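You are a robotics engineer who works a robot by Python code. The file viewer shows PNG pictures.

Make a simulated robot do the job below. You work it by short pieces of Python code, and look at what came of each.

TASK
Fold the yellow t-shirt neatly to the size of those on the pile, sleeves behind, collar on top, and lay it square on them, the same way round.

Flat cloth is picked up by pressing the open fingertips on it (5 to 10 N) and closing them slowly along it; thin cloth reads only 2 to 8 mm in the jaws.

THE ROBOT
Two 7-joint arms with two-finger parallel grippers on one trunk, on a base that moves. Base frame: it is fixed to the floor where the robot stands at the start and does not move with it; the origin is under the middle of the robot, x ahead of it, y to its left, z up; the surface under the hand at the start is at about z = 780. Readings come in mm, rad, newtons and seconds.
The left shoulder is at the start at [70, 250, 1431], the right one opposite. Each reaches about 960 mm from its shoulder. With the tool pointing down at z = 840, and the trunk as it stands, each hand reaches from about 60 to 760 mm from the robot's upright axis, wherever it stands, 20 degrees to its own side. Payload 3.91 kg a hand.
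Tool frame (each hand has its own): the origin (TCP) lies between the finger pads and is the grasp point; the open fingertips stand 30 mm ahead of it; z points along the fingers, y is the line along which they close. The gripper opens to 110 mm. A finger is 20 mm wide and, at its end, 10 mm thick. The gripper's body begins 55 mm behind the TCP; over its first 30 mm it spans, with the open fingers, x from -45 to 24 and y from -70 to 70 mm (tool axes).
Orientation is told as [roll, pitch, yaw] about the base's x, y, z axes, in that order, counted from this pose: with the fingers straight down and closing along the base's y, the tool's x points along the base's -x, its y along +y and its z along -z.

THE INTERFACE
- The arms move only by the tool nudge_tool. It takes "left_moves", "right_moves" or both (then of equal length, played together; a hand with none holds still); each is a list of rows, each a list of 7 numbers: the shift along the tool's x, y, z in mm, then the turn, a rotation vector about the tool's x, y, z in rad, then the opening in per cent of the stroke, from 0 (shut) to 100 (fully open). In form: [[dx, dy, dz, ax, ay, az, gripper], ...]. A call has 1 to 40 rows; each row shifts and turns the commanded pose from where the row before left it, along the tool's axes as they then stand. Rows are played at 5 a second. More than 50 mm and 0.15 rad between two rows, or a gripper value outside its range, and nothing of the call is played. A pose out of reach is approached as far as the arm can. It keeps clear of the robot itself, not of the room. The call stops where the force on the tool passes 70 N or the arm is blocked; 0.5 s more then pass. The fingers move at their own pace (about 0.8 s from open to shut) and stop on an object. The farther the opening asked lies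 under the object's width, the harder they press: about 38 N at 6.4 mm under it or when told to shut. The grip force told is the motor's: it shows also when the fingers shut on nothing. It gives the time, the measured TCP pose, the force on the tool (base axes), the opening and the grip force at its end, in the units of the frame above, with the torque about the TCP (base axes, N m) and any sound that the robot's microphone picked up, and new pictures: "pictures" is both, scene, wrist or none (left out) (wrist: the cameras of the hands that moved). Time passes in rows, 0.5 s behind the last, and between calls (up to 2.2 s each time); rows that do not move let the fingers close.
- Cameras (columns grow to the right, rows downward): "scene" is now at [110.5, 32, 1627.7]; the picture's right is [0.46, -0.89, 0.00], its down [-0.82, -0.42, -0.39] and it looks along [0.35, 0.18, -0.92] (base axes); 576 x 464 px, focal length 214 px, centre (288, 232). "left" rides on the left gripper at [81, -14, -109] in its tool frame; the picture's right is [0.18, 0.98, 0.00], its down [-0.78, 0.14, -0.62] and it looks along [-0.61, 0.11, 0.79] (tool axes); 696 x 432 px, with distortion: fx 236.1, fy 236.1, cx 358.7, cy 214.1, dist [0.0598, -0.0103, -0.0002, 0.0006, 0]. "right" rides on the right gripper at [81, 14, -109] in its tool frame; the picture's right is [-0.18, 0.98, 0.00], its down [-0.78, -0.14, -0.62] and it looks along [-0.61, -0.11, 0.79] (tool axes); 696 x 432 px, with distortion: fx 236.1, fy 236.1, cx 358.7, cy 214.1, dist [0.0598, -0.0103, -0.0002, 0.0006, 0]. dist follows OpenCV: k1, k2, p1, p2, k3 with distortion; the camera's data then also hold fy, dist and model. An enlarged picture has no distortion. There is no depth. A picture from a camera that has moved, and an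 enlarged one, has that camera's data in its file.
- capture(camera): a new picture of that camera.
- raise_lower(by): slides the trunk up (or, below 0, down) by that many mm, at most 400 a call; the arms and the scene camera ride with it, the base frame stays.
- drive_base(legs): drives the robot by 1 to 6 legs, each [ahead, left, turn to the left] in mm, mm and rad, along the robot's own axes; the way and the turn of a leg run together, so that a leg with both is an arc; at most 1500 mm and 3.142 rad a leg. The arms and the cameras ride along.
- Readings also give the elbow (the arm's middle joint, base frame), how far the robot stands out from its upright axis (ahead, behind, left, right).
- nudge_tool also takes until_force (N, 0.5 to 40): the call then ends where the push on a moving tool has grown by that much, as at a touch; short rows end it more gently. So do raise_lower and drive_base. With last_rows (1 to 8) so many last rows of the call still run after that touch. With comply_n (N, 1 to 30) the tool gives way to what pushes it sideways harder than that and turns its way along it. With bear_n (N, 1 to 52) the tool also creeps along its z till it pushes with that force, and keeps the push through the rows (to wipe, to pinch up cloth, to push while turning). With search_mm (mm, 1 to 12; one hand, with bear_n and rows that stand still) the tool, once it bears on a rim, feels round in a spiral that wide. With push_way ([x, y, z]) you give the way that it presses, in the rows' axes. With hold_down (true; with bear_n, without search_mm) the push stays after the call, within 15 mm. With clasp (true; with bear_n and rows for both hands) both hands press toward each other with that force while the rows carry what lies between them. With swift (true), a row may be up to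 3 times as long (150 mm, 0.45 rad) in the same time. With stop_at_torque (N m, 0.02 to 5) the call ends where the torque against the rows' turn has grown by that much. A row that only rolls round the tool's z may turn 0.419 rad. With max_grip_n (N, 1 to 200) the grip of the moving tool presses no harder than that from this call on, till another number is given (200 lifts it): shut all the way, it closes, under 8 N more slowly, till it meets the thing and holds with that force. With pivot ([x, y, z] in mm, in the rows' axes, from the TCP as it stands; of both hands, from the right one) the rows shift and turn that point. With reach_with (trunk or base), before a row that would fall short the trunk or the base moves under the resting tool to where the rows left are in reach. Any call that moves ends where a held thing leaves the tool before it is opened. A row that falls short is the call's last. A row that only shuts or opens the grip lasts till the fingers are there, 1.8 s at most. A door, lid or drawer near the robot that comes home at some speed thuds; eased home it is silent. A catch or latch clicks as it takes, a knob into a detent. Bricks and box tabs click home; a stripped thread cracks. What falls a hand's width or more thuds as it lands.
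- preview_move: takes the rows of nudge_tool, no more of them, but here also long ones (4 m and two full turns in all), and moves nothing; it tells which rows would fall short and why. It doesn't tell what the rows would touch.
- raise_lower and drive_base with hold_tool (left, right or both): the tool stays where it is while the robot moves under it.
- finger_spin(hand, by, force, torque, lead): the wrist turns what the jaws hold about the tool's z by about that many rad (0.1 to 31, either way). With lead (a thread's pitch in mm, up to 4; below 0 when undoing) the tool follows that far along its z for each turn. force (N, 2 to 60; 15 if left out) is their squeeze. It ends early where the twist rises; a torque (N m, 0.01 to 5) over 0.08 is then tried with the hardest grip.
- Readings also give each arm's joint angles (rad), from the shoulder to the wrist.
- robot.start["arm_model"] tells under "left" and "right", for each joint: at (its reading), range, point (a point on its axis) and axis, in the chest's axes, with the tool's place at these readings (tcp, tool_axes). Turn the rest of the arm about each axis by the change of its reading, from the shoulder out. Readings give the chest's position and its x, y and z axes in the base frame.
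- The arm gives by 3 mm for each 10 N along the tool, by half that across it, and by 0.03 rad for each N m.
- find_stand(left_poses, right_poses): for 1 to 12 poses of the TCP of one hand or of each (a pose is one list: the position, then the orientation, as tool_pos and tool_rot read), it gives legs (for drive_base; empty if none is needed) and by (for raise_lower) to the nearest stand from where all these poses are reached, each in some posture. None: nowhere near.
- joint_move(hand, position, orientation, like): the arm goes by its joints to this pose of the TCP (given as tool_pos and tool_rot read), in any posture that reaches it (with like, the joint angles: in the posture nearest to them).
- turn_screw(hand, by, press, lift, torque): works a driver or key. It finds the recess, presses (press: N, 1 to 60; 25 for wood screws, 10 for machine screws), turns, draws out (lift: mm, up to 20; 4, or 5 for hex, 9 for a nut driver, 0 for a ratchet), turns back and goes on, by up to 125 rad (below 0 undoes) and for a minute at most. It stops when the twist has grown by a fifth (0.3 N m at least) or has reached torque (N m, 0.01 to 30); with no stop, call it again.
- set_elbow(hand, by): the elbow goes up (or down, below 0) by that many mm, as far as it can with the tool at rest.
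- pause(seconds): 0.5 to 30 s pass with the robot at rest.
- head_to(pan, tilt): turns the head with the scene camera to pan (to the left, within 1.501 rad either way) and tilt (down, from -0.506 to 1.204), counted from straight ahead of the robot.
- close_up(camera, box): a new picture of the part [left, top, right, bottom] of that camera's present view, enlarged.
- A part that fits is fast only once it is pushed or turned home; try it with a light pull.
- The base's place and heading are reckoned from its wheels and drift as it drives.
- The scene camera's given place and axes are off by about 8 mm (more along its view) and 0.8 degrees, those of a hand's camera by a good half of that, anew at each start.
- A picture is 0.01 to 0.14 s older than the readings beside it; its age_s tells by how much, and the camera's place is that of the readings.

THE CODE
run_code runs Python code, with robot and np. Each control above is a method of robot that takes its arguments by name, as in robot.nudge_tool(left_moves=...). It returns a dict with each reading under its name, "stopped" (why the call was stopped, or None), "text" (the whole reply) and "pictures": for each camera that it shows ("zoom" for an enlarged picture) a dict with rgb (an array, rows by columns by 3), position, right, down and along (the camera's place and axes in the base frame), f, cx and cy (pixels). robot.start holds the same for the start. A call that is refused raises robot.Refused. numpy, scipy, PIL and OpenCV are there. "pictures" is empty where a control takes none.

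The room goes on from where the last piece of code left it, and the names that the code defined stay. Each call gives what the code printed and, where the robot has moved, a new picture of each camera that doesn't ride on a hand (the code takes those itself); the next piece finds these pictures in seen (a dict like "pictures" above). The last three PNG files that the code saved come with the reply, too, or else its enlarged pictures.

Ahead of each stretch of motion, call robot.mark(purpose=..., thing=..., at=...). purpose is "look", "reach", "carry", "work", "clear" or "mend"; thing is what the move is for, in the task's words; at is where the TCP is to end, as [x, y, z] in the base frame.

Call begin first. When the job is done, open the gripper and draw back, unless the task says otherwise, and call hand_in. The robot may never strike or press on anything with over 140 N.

Request:
begin()

```text
The code runs in /workdir/runs/start0.
t: 0.0
left_tool_pos: [400.2, 488.7, 1104.1]
left_tool_rot: [0.004, 0.0, -0.009]
left_ft_force: [0.0, 0.0, 0.0]
left_torque: [0.0, 0.0, 0.0]
left_gripper_width: 110.0
left_gripper_force: 0.1
left_joint angles: [-0.25, 1.168, 0.133, 2.082, 1.159, -1.646, 0.408]
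left_elbow: [50.8, 619.0, 1276.2]
right_tool_pos: [551.3, 40.1, 1112.8]
right_tool_rot: [0.005, -0.005, -0.002]
right_ft_force: [0.0, 0.0, 0.0]
right_torque: [0.0, 0.0, 0.0]
right_gripper_width: 110.0
right_gripper_force: 0.0
right_joint angles: [0.792, 0.042, -0.894, 1.583, 0.684, -2.007, 1.044]
right_elbow: [363.9, -250.9, 1158.9]
trunk travel left (down, up): [-866.0, 74.0]
robot x, y, heading: [2.2, 4.9, -0.003]
stands out: [600.0, 290.0, 700.0, 320.0]
chest position: [4.1, 2.6, 1430.2]
chest axes: [[1.0, 0.0, -0.0029], [0.0, 1.0, -0.0019], [0.0029, 0.0019, 1.0]]
head pan, tilt: [0.478, 1.162]
at 0 s; pictures: scene
```

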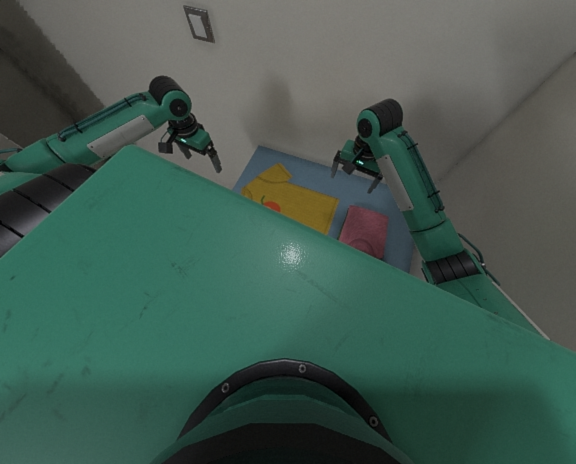

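```python
import json
from PIL import Image
print(robot.start.keys())
print(robot.start['arm_model'])
def save(p,name,scale=1):
    im=Image.fromarray(p['rgb'])
    if scale!=1: im=im.resize((int(im.width*scale),int(im.height*scale)),Image.LANCZOS)
    im.save(name)
L=robot.capture(camera='left'); R=robot.capture(camera='right')
print(L['text'])
pl=L['pictures']['left']; pr=R['pictures']['right']
print({k:v for k,v in pl.items() if k!='rgb'})
save(pl,'l.png',1.5); save(pr,'r.png',1.5)
z=robot.close_up(camera='scene',box=[220,130,430,290])
print(z['text'])
save(z['pictures']['zoom'],'z.png')
```

```text
dict_keys(['stopped', 'text', 't', 'left_tool_pos', 'left_tool_rot', 'left_ft_force', 'left_torque', 'left_gripper_width', 'left_gripper_force', 'left_joint angles', 'left_elbow', 'right_tool_pos', 'right_tool_rot', 'right_ft_force', 'right_torque', 'right_gripper_width', 'right_gripper_force', 'right_joint angles', 'right_elbow', 'trunk travel left (down, up)', 'robot x, y, heading', 'stands out', 'chest position', 'chest axes', 'head pan, tilt', 'pictures', 'arm_model'])
{'left': {'at': [-0.24923, 1.16763, 0.13352, 2.08288, 1.15907, -1.64619, 0.40893], 'range': [[-1.15192, 2.96706], [-0.40143, 2.56563], [-2.56563, 2.56563], [0.03491, 2.51327], [-2.86234, 2.86234], [-2.00713, 2.00713], [-3.00197, 3.00197]], 'point': [[65.8, 171.6, 0.9], [65.8, 247.2, 1.0], [54.3, 357.7, -44.4], [47.4, 616.5, -152.9], [163.3, 585.0, -151.4], [392.4, 483.0, -131.7], [392.8, 483.4, -186.7]], 'axis': [[0.0, -1.0, -0.0019], [0.9698, 0.0005, -0.2438], [0.0956, -0.9206, 0.3787], [-0.0932, -0.387, -0.9173], [-0.9107, 0.4054, -0.0785], [-0.406, -0.9138, -0.0094], [-0.0067, -0.0073, 1.0]], 'slides': [False, False, False, False, False, False, False], 'tcp': [393.7, 484.4, -321.7], 'tool_axes': [[-0.9999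, 0.0093, -0.0066], [0.0092, 0.9999, 0.0074], [0.0067, 0.0073, -1.0]]}, 'right': {'at': [0.7929, 0.04119, -0.89326, 1.58319, 0.68469, -2.00695, 1.04301], 'range': [[-1.15192, 2.96706], [-0.40143, 2.56563], [-2.56563, 2.56563], [0.03491, 2.51327], [-2.86234, 2.86234], [-2.00713, 2.00713], [-3.00197, 3.00197]], 'point': [[65.8, -177.2, 0.2], [65.8, -252.8, 0.0], [151.5, -257.6, -83.9], [360.6, -253.1, -271.1], [428.6, -161.6, -233.4], [542.5, 34.1, -123.8], [543.1, 34.7, -178.8]], 'axis': [[0.0, -1.0, -0.0019], [-0.6997, 0.0014, -0.7145], [0.7139, -0.0398, -0.6992], [0.5267, -0.6275, 0.5734], [0.4527, 0.778, 0.4356], [0.863, -0.5051, 0.0053], [0.0119, 0.0098, -0.9999]], 'slides': [False, False, False, False, False, False, False], 'tcp': [544.7, 36.0, -313.8], 'tool_axes': [[-0.9999, 0.0017, -0.0119], [0.0016, 1.0, 0.0098], [0.0119, 0.0098, -0.9999]]}}
taken
{'position': array([ 319.5,  474.5, 1213. ]), 'right': array([-0.1697,  0.9855,  0.0027]), 'down': array([0.776 , 0.132 , 0.6168]), 'along': array([ 0.6075,  0.1068, -0.7871]), 'f': 236.1, 'cx': 358.7, 'cy': 214.1, 'fy': 236.1, 'dist': array([ 0.0598, -0.0103, -0.0002,  0.0006,  0.    ]), 'model': 'radial', 'age_s': 0.117}
2.74 times; it has an f, cx and cy of its own
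at 0 s; pictures: l.png, r.png, z.png
```

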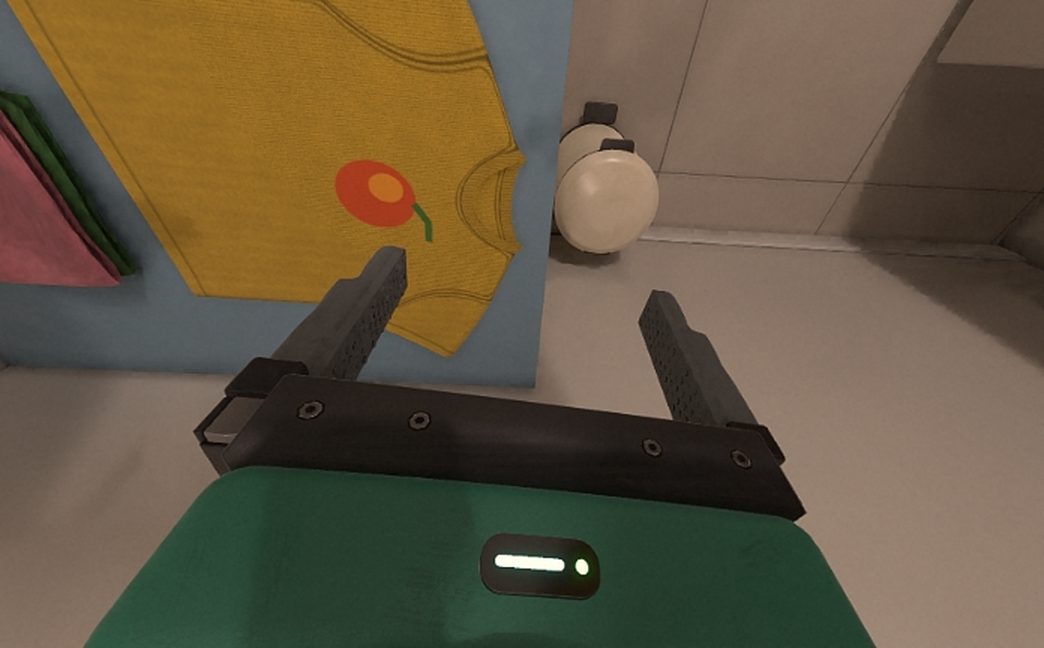

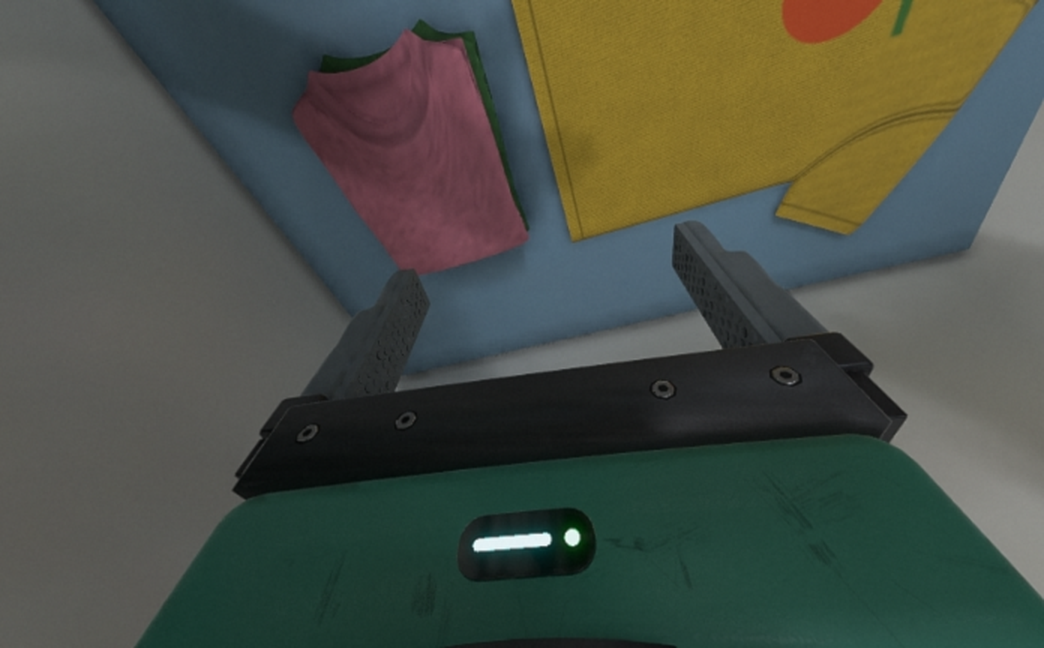

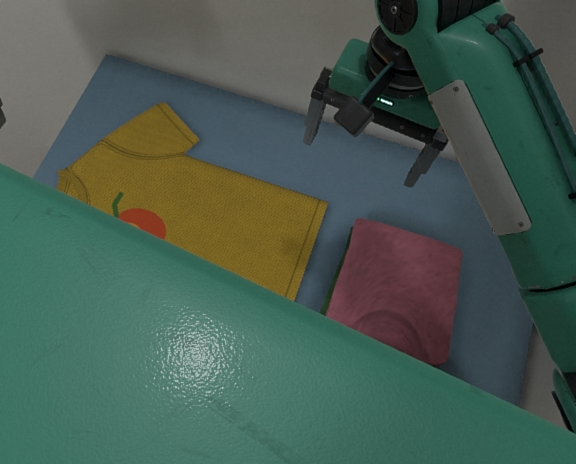

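```python
import cv2
from PIL import ImageDraw
def proj(p,P):
    P=np.asarray(P,float)
    d=P-np.asarray(p['position'])
    x=d@np.asarray(p['right']); y=d@np.asarray(p['down']); z=d@np.asarray(p['along'])
    zz=np.where(z>1e-3,z,np.nan)
    a=x/zz;b=y/zz
    if p.get('dist') is not None:
        k1,k2,p1,p2,k3=p['dist']; r2=a*a+b*b
        r2=np.where(r2>4.5,np.nan,r2)
        s=1+k1*r2+k2*r2**2+k3*r2**3
        a,b=a*s+2*p1*a*b+p2*(r2+2*a*a), b*s+p1*(r2+2*b*b)+2*p2*a*b
    return np.stack([p['cx']+p['f']*a,p['cy']+p.get('fy',p['f'])*b],-1)
def ray(p,u,v):
    if p.get('dist') is not None:
        K=np.array([[p['f'],0,p['cx']],[0,p.get('fy',p['f']),p['cy']],[0,0,1]])
        a,b=cv2.undistortPointsIter(np.array([[[u,v]]],float),K,np.array(p['dist'],float),None,None,(3,100,1e-9))[0,0]
    else: a,b=(u-p['cx'])/p['f'],(v-p['cy'])/p['f']
    d=a*np.asarray(p['right'])+b*np.asarray(p['down'])+np.asarray(p['along'])
    return np.asarray(p['position'],float),d/np.linalg.norm(d)
def onz(p,u,v,z=780):
    o,d=ray(p,u,v); return o+d*(z-o[2])/d[2]
def tri(*rs):
    A=np.zeros((3,3));b=np.zeros(3)
    for o,d in rs:
        M=np.eye(3)-np.outer(d,d);A+=M;b+=M@o
    X=np.linalg.solve(A,b)
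    return X,[round(float(np.linalg.norm((np.eye(3)-np.outer(d,d))@(X-o))),1) for o,d in rs]
def ortho(p,z=780,xr=(100,850),yr=(-350,600),s=1.1,grid=True):
    # picture: up=+x, left=+y
    H=int((xr[1]-xr[0])*s);W=int((yr[1]-yr[0])*s)
    X=xr[1]-(np.arange(H)+.5)/s;Y=yr[1]-(np.arange(W)+.5)/s
    XX,YY=np.meshgrid(X,Y,indexing='ij')
    uv=proj(p,np.stack([XX,YY,np.full_like(XX,z)],-1))
    uv=np.nan_to_num(uv,nan=-10).astype(np.float32)
    im=Image.fromarray(cv2.remap(np.ascontiguousarray(p['rgb']),uv[...,0],uv[...,1],cv2.INTER_CUBIC))
    if grid:
        d=ImageDraw.Draw(im,'RGBA')
        for x in range(int(np.ceil(xr[0]/50))*50,int(xr[1])+1,50):
            r=(xr[1]-x)*s; d.line([(0,r),(W,r)],fill=(255,255,255,90 if x%100==0 else 40)); d.text((2,r-11),str(x),fill=(255,255,255,255))
        for y in range(int(np.ceil(yr[0]/50))*50,int(yr[1])+1,50):
            c=(yr[1]-y)*s; d.line([(c,0),(c,H)],fill=(255,255,255,90 if y%100==0 else 40)); d.text((c+2,2),str(y),fill=(255,255,255,255))
    return im
pz=z['pictures']['zoom']
pl0,pr0,pz0=pl,pr,pz
ortho(pl).save('l.png');ortho(pr).save('r.png');ortho(pz).save('z.png')
```

```text
at 0 s; pictures: l.png, r.png, z.png
```

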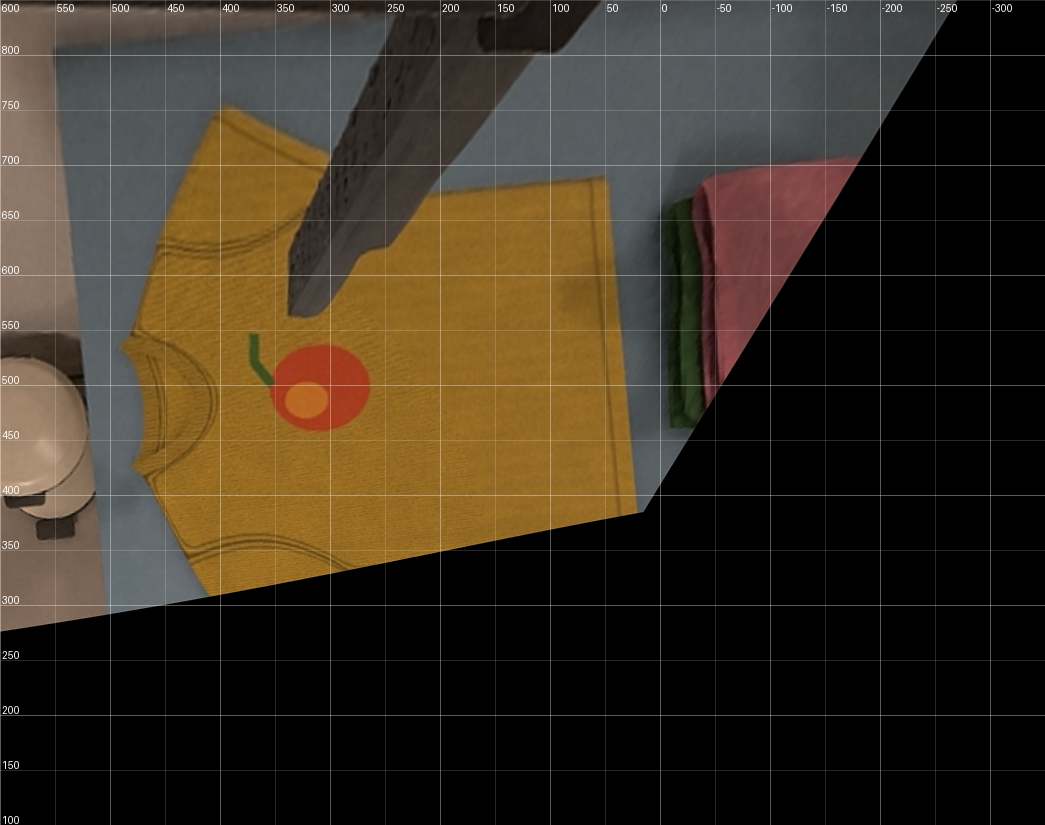

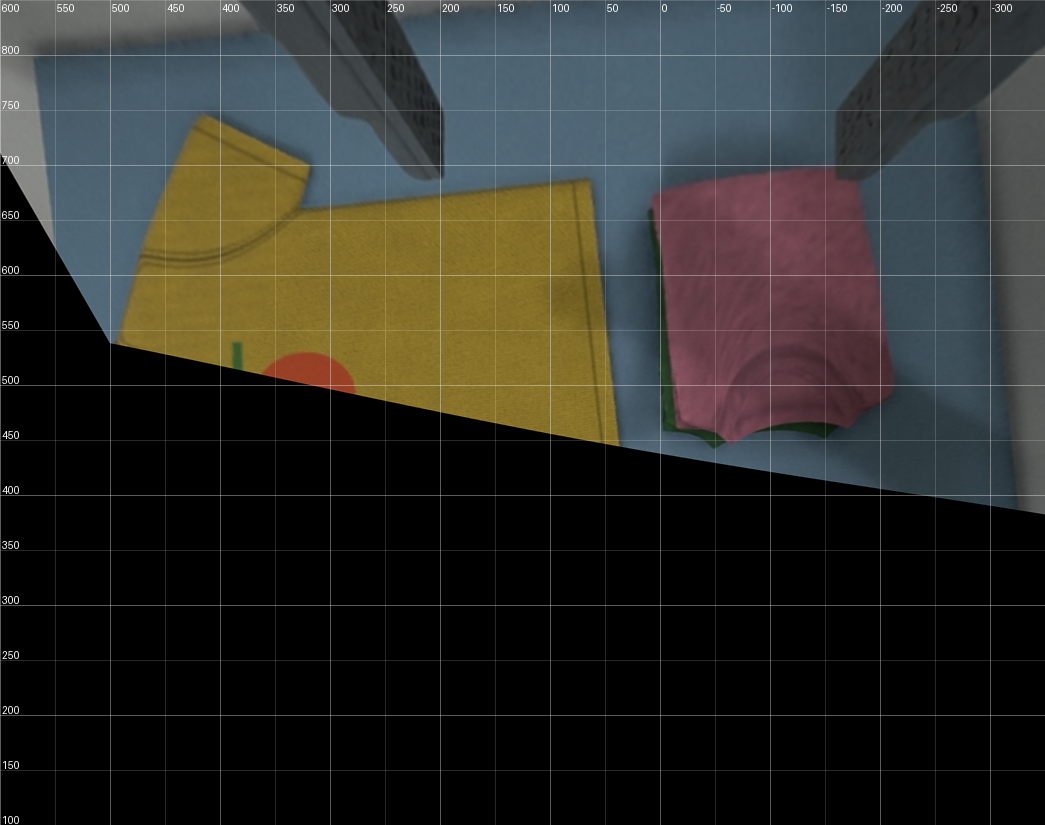

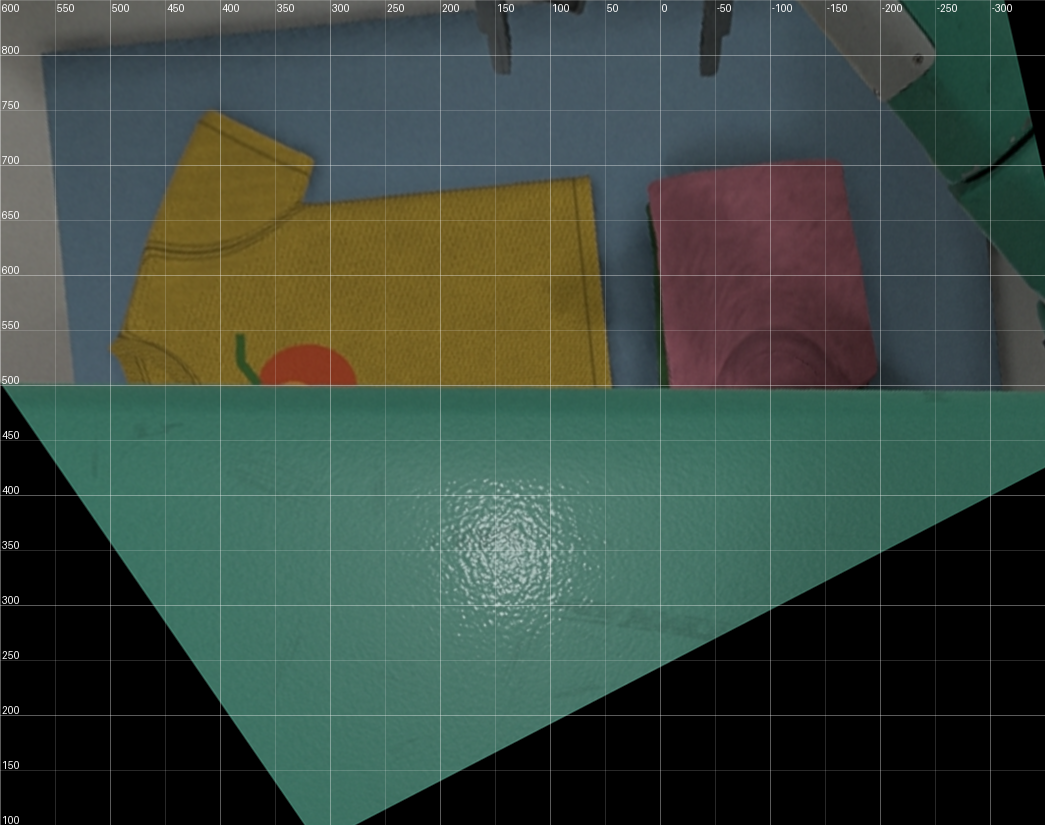

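```python
a=robot.close_up(camera='right',box=[180,0,400,200]); save(a['pictures']['zoom'],'a.png',1.4); pa=a['pictures']['zoom']
b=robot.close_up(camera='left',box=[0,40,160,210]); save(b['pictures']['zoom'],'b.png',1.4); pb=b['pictures']['zoom']
c=robot.close_up(camera='left',box=[200,0,400,200]); save(c['pictures']['zoom'],'c.png',1.4); pc=c['pictures']['zoom']
print(pa['rgb'].shape,pb['rgb'].shape,pc['rgb'].shape)
```

```text
(434, 696, 3) (434, 696, 3) (434, 696, 3)
at 0 s; pictures: a.png, b.png, c.png
```

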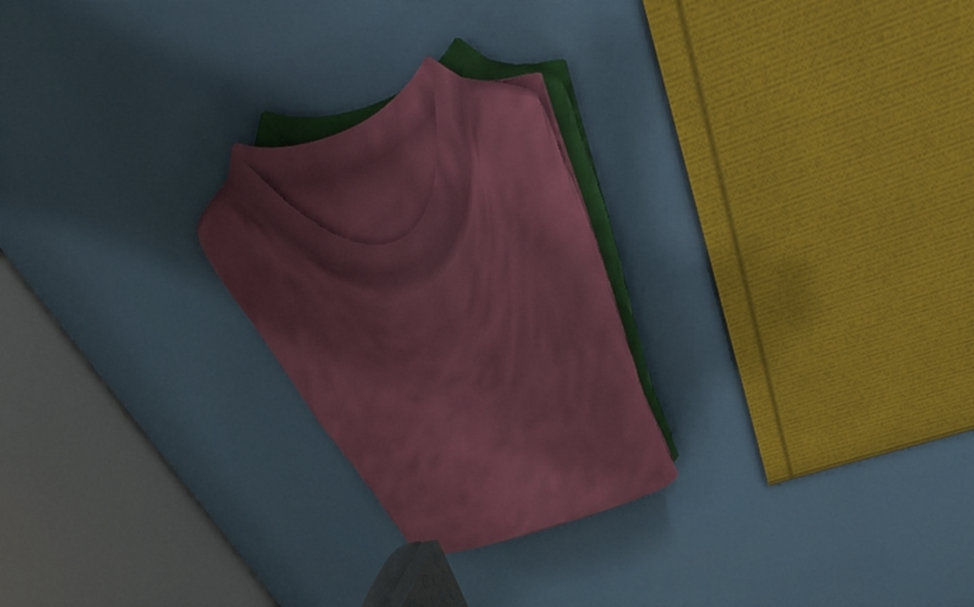

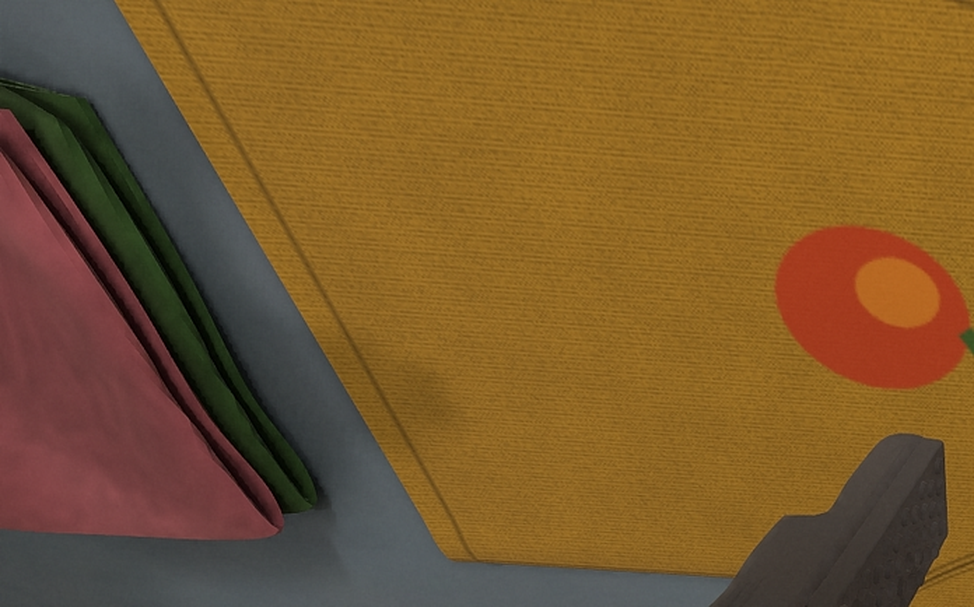

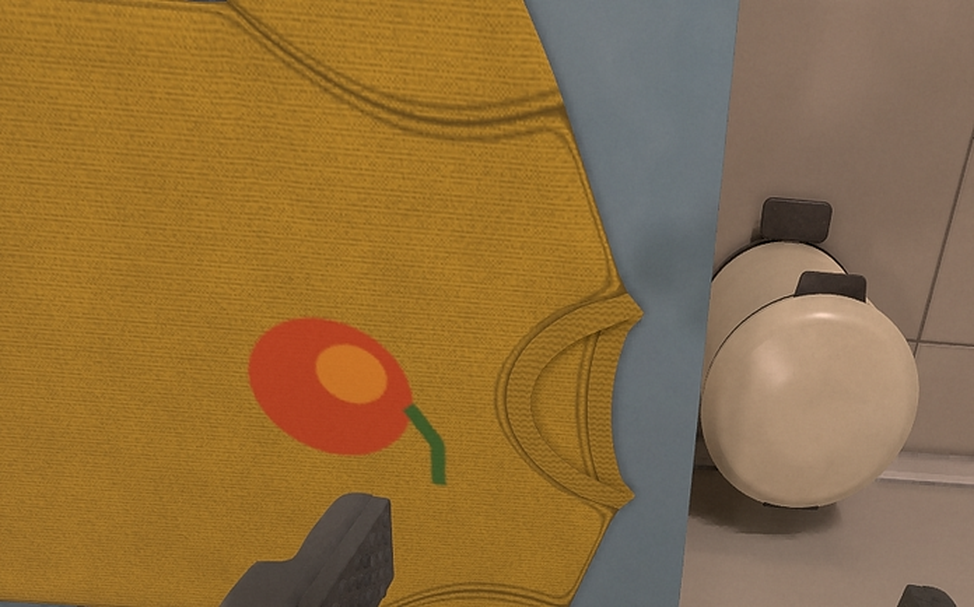

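```python
s1=robot.close_up(camera='scene',box=[325,195,405,265]); ps1=s1['pictures']['zoom']; save(ps1,'s1.png',1.6)
s2=robot.close_up(camera='scene',box=[235,150,345,240]); ps2=s2['pictures']['zoom']; save(ps2,'s2.png',1.6)
r2=robot.close_up(camera='right',box=[360,0,696,200]); pr2=r2['pictures']['zoom']; save(pr2,'r2.png',1.4)
```

```text
at 0 s; pictures: s1.png, s2.png, r2.png
```

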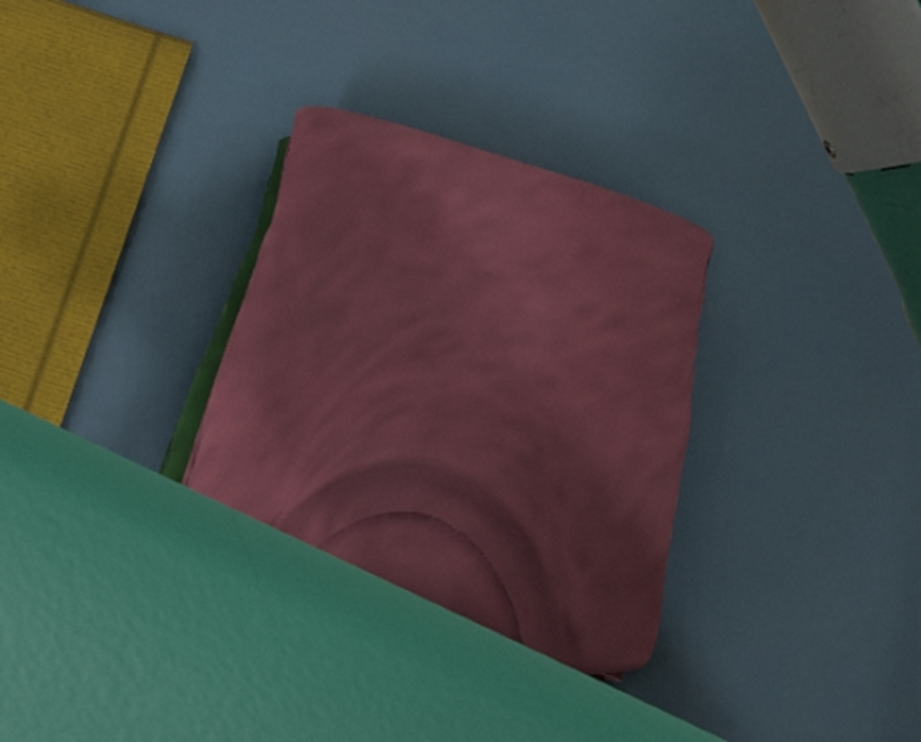

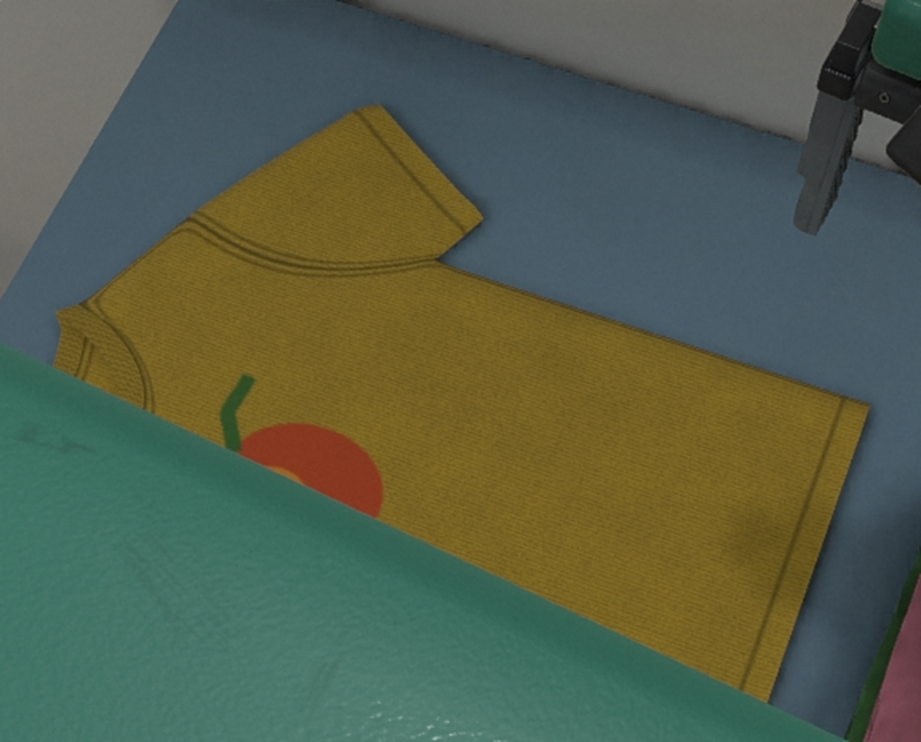

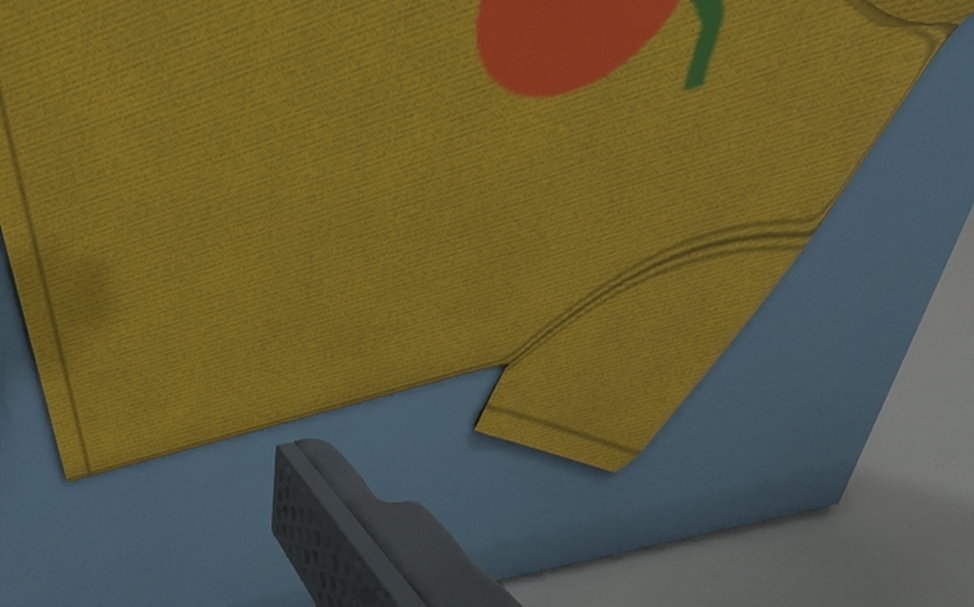

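```python
np.set_printoptions(precision=1,suppress=True)
def rr(p,u,v,s): return ray(p,(u+.5)/s-.5,(v+.5)/s-.5)
def oz(p,u,v,s,z=783): return onz(p,(u+.5)/s-.5,(v+.5)/s-.5,z)
pts={'hem_far':[(ps2,870,404,1.6),(pr2,67,481,1.4),(pb,447,559,1.4)],
'stem':[(ps2,248,376,1.6),(pr2,693,90,1.4),(pc,438,484,1.4)],
'armpit_far':[(ps2,438,260,1.6),(pr2,505,366,1.4)],
'cuff_lo':[(ps2,484,217,1.6),(pr2,475,431,1.4)],
'cuff_hi':[(ps2,380,104,1.6),(pr2,616,472,1.4),(pl0,449,357,1.5)],
'shoulder_far':[(ps2,193,215,1.6),(pr2,814,235,1.4),(pl0,491,299,1.5)],
'collar_far':[(ps2,57,312,1.6),(pc,635,495,1.4)],
'collar_near':[(pc,644,315,1.4)],'shoulder_near':[(pc,566,110,1.4)],'armpit_near':[(pc,226,2,1.4)],
'tablecorner':[(pr2,839,503,1.4),(pl0,535,387,1.5)],
'pile_farL':[(ps1,297,108,1.6),(pa,677,478,1.4),(pb,281,532,1.4)],
'pile_nearR':[(ps1,650,662,1.6),(pa,198,235,1.4)],
'pile_neck':[(ps1,410,512,1.6),(pa,368,244,1.4)],
'pile_nearL':[(pa,542,73,1.4),(pb,9,110,1.4)],
'green_nearL':[(pa,566,60,1.4),(pb,88,98,1.4)],
'green_farL':[(ps1,280,140,1.6),(pa,678,457,1.4),(pb,317,500,1.4)],
}
for k,v in pts.items():
    print(k,[oz(*q) for q in v], tri(*[rr(*q) for q in v]) if len(v)>1 else '')
```

```text
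hem_far [array([688. ,  63.9, 783. ]), array([686.1,  64.5, 783. ]), array([686.1,  51.8, 783. ])] (array([678.4,  63.5, 795.4]), [0.9, 1.6, 2.3])
stem [array([544.3, 380.7, 783. ]), array([539.4, 383.3, 783. ]), array([545.2, 369.7, 783. ])] (array([537.2, 373.6, 797.3]), [1.1, 0.9, 0.6])
armpit_far [array([663.3, 322.4, 783. ]), array([660.4, 326.1, 783. ])] (array([654.6, 317.8, 796.3]), [0.0, 0.0])
cuff_lo [array([702.8, 312.5, 783. ]), array([698.9, 317.3, 783. ])] (array([689.2, 306.1, 802. ]), [0.2, 0.2])
cuff_hi [array([748.4, 406.2, 783. ]), array([744.4, 412.9, 783. ]), array([750.6, 399. , 783. ])] (array([736.6, 400.9, 797.1]), [1.5, 1.1, 0.5])
shoulder_far [array([625.6, 464.6, 783. ]), array([617.9, 471.4, 783. ]), array([621.9, 457.3, 783. ])] (array([613.9, 457.4, 797.4]), [2.6, 0.9, 1.8])
collar_far [array([531.4, 498.9, 783. ]), array([532. , 491.4, 783. ])] (array([524.3, 490.8, 797.8]), [0.3, 0.3])
collar_near [array([426.1, 481. , 783. ])] 
shoulder_near [array([343.5, 431.6, 783. ])] 
armpit_near [array([330.5, 282.9, 783. ])] 
tablecorner [array([795.5, 566.9, 783. ]), array([800.3, 552.5, 783. ])] (array([784.6, 549.9, 797.3]), [0.2, 0.2])
pile_farL [array([678.1,  11.4, 783. ]), array([671.2,   7.9, 783. ]), array([681.9, -33.5, 783. ])] (array([651.6,  12. , 821.9]), [0.5, 1.6, 2.0])
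pile_nearR [array([ 510.1, -197.6,  783. ]), array([ 493.4, -209. ,  783. ])] (array([ 491.7, -186.7,  821. ]), [0.6, 0.6])
pile_neck [array([525.9, -94.4, 783. ]), array([ 513.1, -124.6,  783. ])] (array([502.6, -92.6, 842.3]), [8.4, 8.4])
pile_nearL [array([461.6, -14. , 783. ]), array([470.3, -40. , 783. ])] (array([461.8, -10.2, 807.8]), [0.2, 0.2])
green_nearL [array([459. ,  -1.8, 783. ]), array([459.7,  -4.4, 783. ])] (array([459. ,  -1.5, 785.6]), [0.1, 0.1])
green_farL [array([660.1,  12.2, 783. ]), array([657.6,  11.3, 783. ]), array([655.6,  -3.4, 783. ])] (array([648.7,  12.2, 797.9]), [1.5, 2.4, 3.9])
at 0 s; pictures: none, as the robot has not moved
```

```python
A=ortho(pa,z=822,xr=(420,720),yr=(-240,60),s=2); B=ortho(ps1,z=822,xr=(420,720),yr=(-240,60),s=2)
im=Image.new('RGB',(1200,600)); im.paste(A,(0,0)); im.paste(B,(600,0)); im.save('a.png')
A=ortho(pl0,z=793,xr=(280,780),yr=(0,560),s=1.8); A.save('b.png')
def Rz(a): c,s=np.cos(a),np.sin(a); return np.array([[c,-s,0],[s,c,0],[0,0,1]])
def Ry(a): c,s=np.cos(a),np.sin(a); return np.array([[c,0,s],[0,1,0],[-s,0,c]])
def Rx(a): c,s=np.cos(a),np.sin(a); return np.array([[1,0,0],[0,c,-s],[0,s,c]])
R0=np.diag([-1.,1,-1])
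def rpy2R(r): return Rz(r[2])@Ry(r[1])@Rx(r[0])@R0
from scipy.spatial.transform import Rotation as Rot, Slerp
def R2rpy(R): return Rot.from_matrix(R@R0.T).as_euler('xyz')
np.set_printoptions(precision=3,suppress=True)
print(rpy2R(robot.start['left_tool_rot']), rpy2R(robot.start['right_tool_rot']))
```

```text
[[-1.     0.009  0.   ]
 [ 0.009  1.     0.004]
 [ 0.     0.004 -1.   ]] [[-1.     0.002  0.005]
 [ 0.002  1.     0.005]
 [-0.005  0.005 -1.   ]]
at 0 s; pictures: a.png, b.png
```

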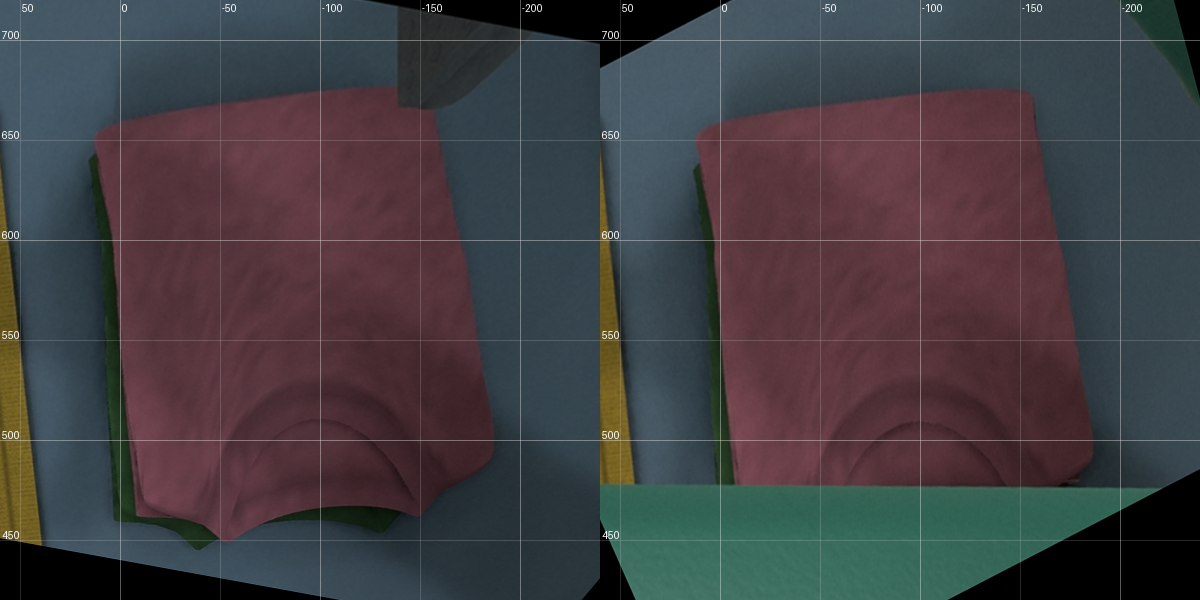

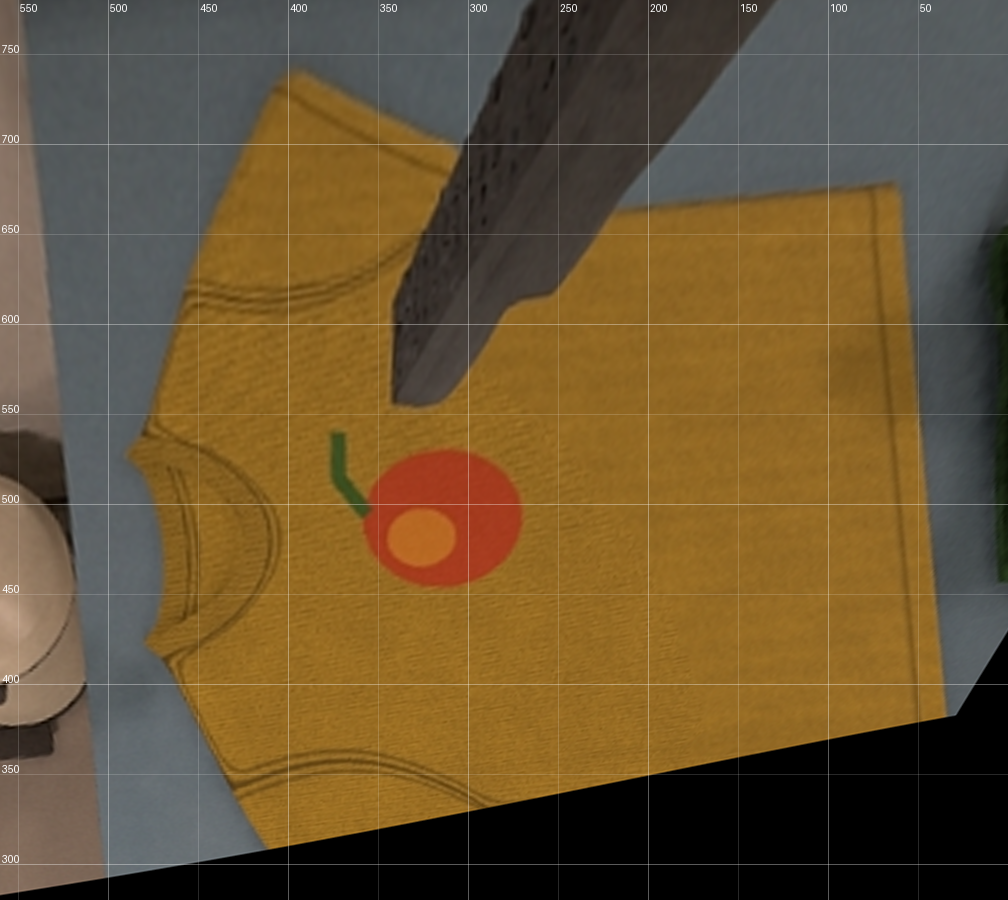

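```python
ST=dict(robot.start)
def cur(h): return np.array(ST[h+'_tool_pos'],float), rpy2R(ST[h+'_tool_rot'])
def Ori(yaw,tilt=0,tdir=0):
    # yaw in deg; fingers lean by tilt deg toward horizontal direction tdir (deg)
    ax=np.array([np.sin(np.radians(tdir)),-np.cos(np.radians(tdir)),0])
    return Rot.from_rotvec(ax*np.radians(tilt)).as_matrix()@Rz(np.radians(yaw))@R0
def torows(p,R,poses):
    rows=[]
    for q,S,g in poses:
        q=np.asarray(q,float)
        rows.append([*map(float,R.T@(q-p)),*map(float,Rot.from_matrix(R.T@S).as_rotvec()),float(g)])
        p,R=q,S
    return rows
def prev(L=None,Rr=None,off=(0,0,0)):
    kw={}
    off=np.array(off,float)
    if L: kw['left_moves']=torows(*cur('left'),[(np.array(q)-off,S,g) for q,S,g in L])
    if Rr: kw['right_moves']=torows(*cur('right'),[(np.array(q)-off,S,g) for q,S,g in Rr])
    try: return robot.preview_move(**kw)['text']
    except robot.Refused as e: return 'REF '+str(e)
print(Ori(0,30,0)[:,2])
# step 1 unrotated, far fold line first
L=[((569,457,900),Ori(-84),50),((569,457,820),Ori(-84),50),((600,457,1170),Ori(-84),0),((700,457,1160),Ori(-84),0),((360,440,825),Ori(-84,50,6),0)]
Rr=[((606,68,900),Ori(96),50),((606,68,820),Ori(96),50),((637,68,1170),Ori(96),0),((737,68,1160),Ori(96),0),((397,51,825),Ori(96,50,6),0)]
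for off in [(0,0,0),(0,0,-150),(0,230,-100)]:
    print(off,prev(L,Rr,off))
# step 3 unrotated
L=[((385,200,1000),Ori(0),50),((385,60,820),Ori(0),50),((385,250,980),Ori(0),0),((385,450,840),Ori(0,35,-90),0),((385,250,850),Ori(0),0)]
Rr=[((560,100,1000),Ori(90),50),((540,60,820),Ori(179),50),((540,250,980),Ori(179),0),((540,450,840),Ori(179,35,-90),0),((540,250,850),Ori(179),0)]
for off in [(0,0,-200),(0,230,-100),(0,300,-200)]:
    print(off,prev(L,Rr,off))
```

```text
[ 0.5    0.    -0.866]
(0, 0, 0) every row is in reach
(0, 0, -150) every row is in reach
(0, 230, -100) every row is in reach
(0, 0, -200) right hand would fall short: row 4, 5 (row 4: joint 2 at its end (1 is at the shoulder); short by 220.0 mm and 0.559 rad; another posture of the arm reaches the last pose; with reach_with the robot looks for a place from which the rows are in reach)
(0, 230, -100) right hand would fall short: row 4, 5 (row 4: joint 2 at its end (1 is at the shoulder); short by 72.0 mm and 0.175 rad; another posture of the arm reaches the last pose; with reach_with the robot looks for a place from which the rows are in reach)
(0, 300, -200) right hand would fall short: row 4 (row 4: the arm would meet the robot's body; short by 3.0 mm and 0.0 rad; another posture of the arm reaches the last pose; with reach_with the robot looks for a place from which the rows are in reach)
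at 0 s; pictures: scene
```

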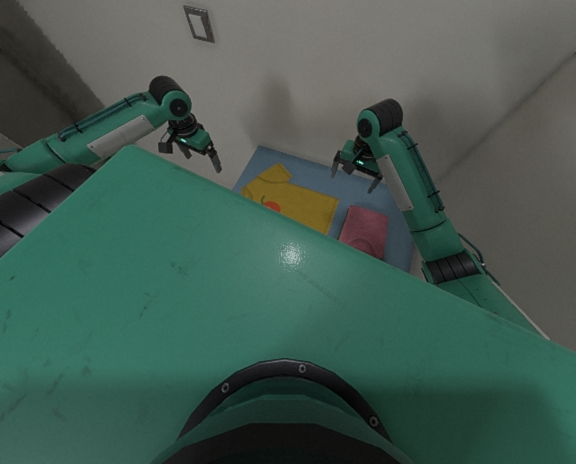

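```python
from scipy.interpolate import PchipInterpolator
G={'left':100.,'right':100.}
def upd(r):
    for k,v in r.items():
        if k not in('pictures',): ST[k]=v
    return r
def show(r):
    print('stopped:',r['stopped'],'t',r.get('t'))
    for h in('left','right'):
        print(h,np.array(ST[h+'_tool_pos']),np.degrees(ST[h+'_tool_rot']).round(1),'F',ST[h+'_ft_force'],'w',ST[h+'_gripper_width'],'gf',ST[h+'_gripper_force'])
    for l in r['text'].split('\n'):
        if not l.startswith(('left_','right_','t:','chest','head','stands')): print('  ',l)
def plan(Lw=None,Rw=None,step=30,rstep=0.11,nmin=1,ease=True,start=None):
    """waypoints (pos,R,grip) for each hand -> dense poses, in step"""
    W={}
    for h,w in(('left',Lw),('right',Rw)):
        if w:
            p,R=cur(h); s0=(p,R,G[h]) if start is None else start[h]
            W[h]=[s0]+[(np.array(q,float),S,g) for q,S,g in w]
    n=len(next(iter(W.values())))
    seg=np.zeros(n-1)
    for w in W.values():
        for i in range(n-1):
            seg[i]=max(seg[i],np.linalg.norm(w[i+1][0]-w[i][0])/step,Rot.from_matrix(w[i][1].T@w[i+1][1]).magnitude()/rstep,abs(w[i+1][2]-w[i][2])/30,1e-3)
    T=np.r_[0,np.cumsum(seg)]
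    N=max(nmin,int(np.ceil(T[-1]))+(2 if ease and T[-1]>2 else 0))
    v=np.ones(N)
    if ease and N>=5: v[0]=v[-1]=.35; v[1]=v[-2]=.75
    t=np.cumsum(v)/v.sum()*T[-1]; t[-1]=T[-1]
    out={}
    for h,w in W.items():
        P=PchipInterpolator(T,np.array([x[0] for x in w]))(t)
        S=Slerp(T,Rot.from_matrix([x[1] for x in w]))(t).as_matrix()
        g=np.interp(t,T,[x[2] for x in w])
        out[h]=list(zip(P,S,g))
    return out
def play(out,dry=False,**kw):
    a={h+'_moves':torows(*cur(h),ps) for h,ps in out.items()}
    if dry:
        try: t=robot.preview_move(**a)['text']
        except robot.Refused as e: t='REF '+str(e)
        print(len(next(iter(out.values()))),'rows:',t); return t
    r=upd(robot.nudge_tool(**a,**kw))
    for h,ps in out.items(): G[h]=float(ps[-1][2])
    show(r); return r
def go(Lw=None,Rw=None,step=30,rstep=0.11,nmin=1,ease=True,dry=False,**kw):
    return play(plan(Lw,Rw,step,rstep,nmin,ease),dry=dry,**kw)
def cams():
    return robot.capture(camera='left')['pictures']['left'],robot.capture(camera='right')['pictures']['right']
th=np.radians(5.5); U=np.array([np.cos(th),np.sin(th),0]); V=np.array([-np.sin(th),np.cos(th),0]); O=np.array([477.,484,0])
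def SP(u,v,z): return O+U*u+V*v+np.array([0,0,z])
print(SP(89,-48,0),SP(89,-421,0))
Lw=[(SP(89,-48,915),Ori(-84.5),50)]; Rw=[(SP(89,-421,915),Ori(95.5),50)]
t=go(Lw,Rw,dry=True)
if 'every row' in t:
    robot.mark(purpose='reach',thing='yellow t-shirt, far fold line at shoulder and hem',at=list(SP(89,-48,820)))
    r=go(Lw,Rw,pictures='wrist')
    pl,pr=r['pictures']['left'],r['pictures']['right']; save(pl,'l.png',1.5); save(pr,'r.png',1.5)
```

```text
[570.191 444.751   0.   ] [605.941  73.468   0.   ]
18 rows: every row is in reach
stopped: stopped in row 4 (right hand): the arm was blocked (forearm on something outside); the commanded pose is now the measured one t 1.2
left [ 414.1  485.3 1088.7] [ 0.2 -0.1 -7.5] F [0.0, 0.0, 0.1] w 98.9 gf 0.1
right [ 553.6   45.9 1095.2] [ 0.2 -0.2  8. ] F [0.1, -0.4, 0.1] w 99.1 gf 0.1
   left joints allow a turn about the tool's z of: [3.316, -2.967]
   right joints allow a turn about the tool's z of: [2.094, -4.189]
   the right forearm leant on something, up to 31 N
   trunk travel left (down, up): [-865.0, 75.0]
   robot x, y, heading: [2.3, 5.0, -0.003]
   stops so far: 1
   stopped in row 4 (right hand): the arm was blocked (forearm on something outside); the commanded pose is now the measured one
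at 1 s; pictures: scene, l.png, r.png
```

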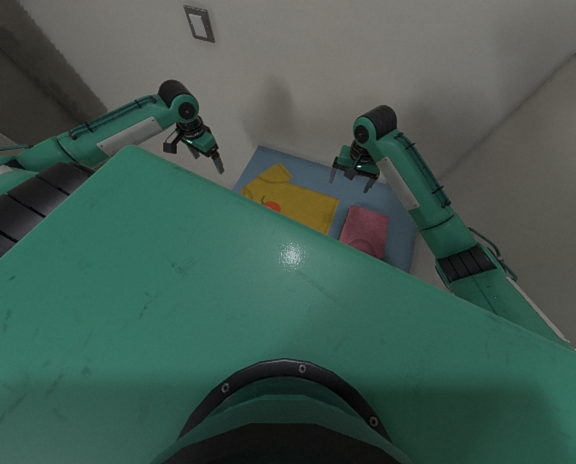

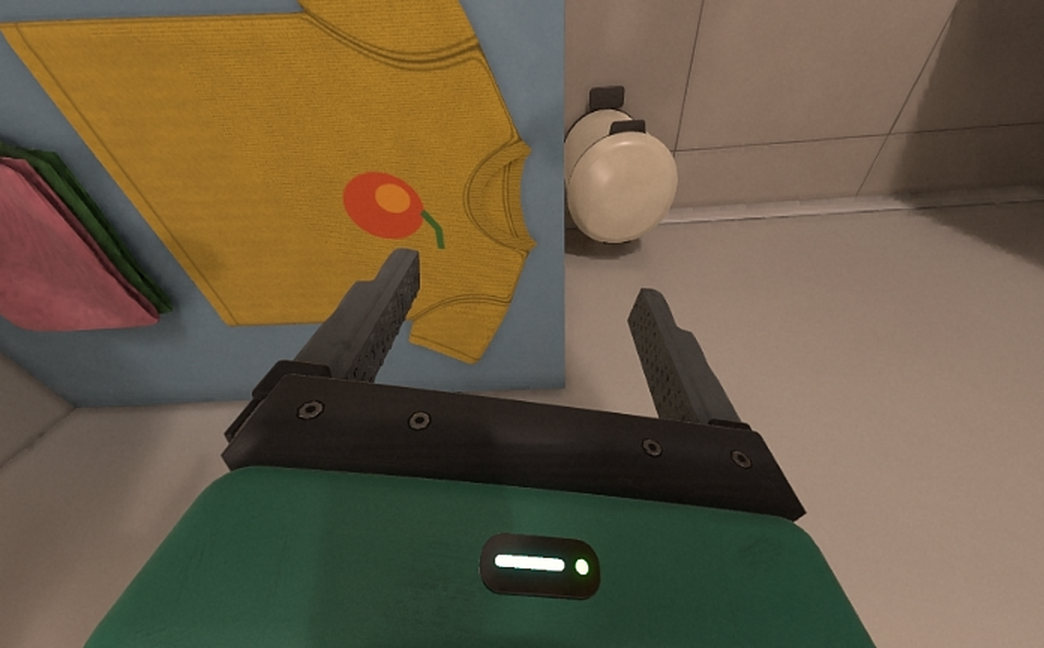

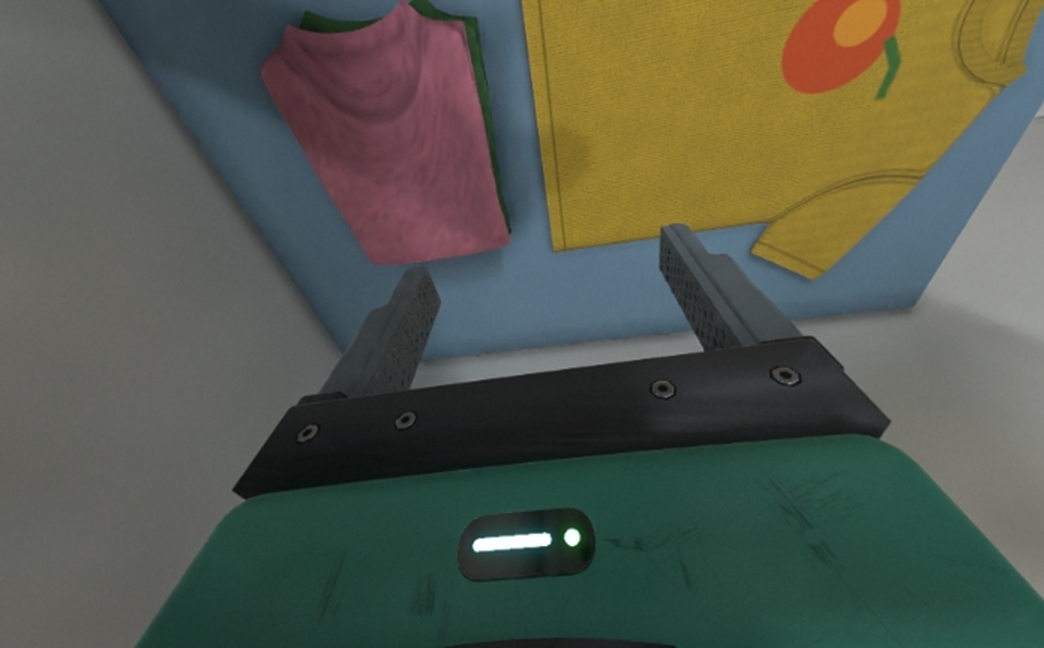

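```python
print(r['text'])
sc=seen['scene']; print({k:v for k,v in sc.items() if k!='rgb'})
zz=robot.close_up(camera='scene',box=[340,60,576,360]); save(zz['pictures']['zoom'],'z.png',1.6)
for u,v in[(100,10),(200,150),(330,335)]: print('wall line R',oz(pr,u,v,1.5,790))
for u,v in[(430,360),(700,330),(915,305)]: print('back edge',oz(pr,u,v,1.5,790))
for u,v in[(75,407),(0,350),(565,5),(565,387)]: print('L cam',oz(pl,u,v,1.5,790))
ortho(pl,z=790,xr=(150,850),yr=(-400,650),s=1).save('l.png')
```

```text
t: 1.2
left_tool_pos: [414.1, 485.3, 1088.7]
left_tool_rot: [0.003, -0.001, -0.131]
left_ft_force: [0.0, 0.0, 0.1]
left_torque: [0.0, 0.0, 0.0]
left_gripper_width: 98.9
left_gripper_force: 0.1
left_joint angles: [-0.154, 1.169, 0.007, 2.042, 1.14, -1.613, 0.298]
left_elbow: [66.0, 618.0, 1273.0]
right_tool_pos: [553.6, 45.9, 1095.2]
right_tool_rot: [0.004, -0.004, 0.14]
right_ft_force: [0.1, -0.4, 0.1]
right_torque: [0.04, 0.01, 0.01]
right_gripper_width: 99.1
right_gripper_force: 0.1
right_joint angles: [0.857, 0.089, -1.016, 1.548, 0.794, -1.904, 0.97]
right_elbow: [379.1, -269.1, 1177.0]
left joints allow a turn about the tool's z of: [3.316, -2.967]
right joints allow a turn about the tool's z of: [2.094, -4.189]
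the right forearm leant on something, up to 31 N
trunk travel left (down, up): [-865.0, 75.0]
robot x, y, heading: [2.3, 5.0, -0.003]
stands out: [600.0, 290.0, 700.0, 340.0]
chest position: [4.5, 4.3, 1430.1]
chest axes: [[1.0, 0.0002, -0.003], [-0.0002, 1.0, -0.003], [0.003, 0.003, 1.0]]
head pan, tilt: [0.478, 1.162]
stops so far: 1
stopped in row 4 (right hand): the arm was blocked (forearm on something outside); the commanded pose is now the measured one
{'position': array([ 110.7,   33.7, 1627.5]), 'right': array([ 0.46 , -0.888,  0.001]), 'down': array([-0.816, -0.424, -0.393]), 'along': array([ 0.35 ,  0.18 , -0.919]), 'f': 214.1, 'cx': 288.0, 'cy': 232.0, 'age_s': 0.113}
wall line R [ 448.943 -316.921  790.   ]
wall line R [ 555.575 -304.018  790.   ]
wall line R [ 808.48  -275.665  790.   ]
back edge [ 867.247 -139.999  790.   ]
back edge [821.795 278.716 790.   ]
back edge [788.289 553.894 790.   ]
L cam [ 868.702 -262.747  790.   ]
L cam [ 740.624 -273.292  790.   ]
L cam [313.079 503.203 790.   ]
L cam [791.735 549.962 790.   ]
at 1 s; pictures: z.png, l.png
```

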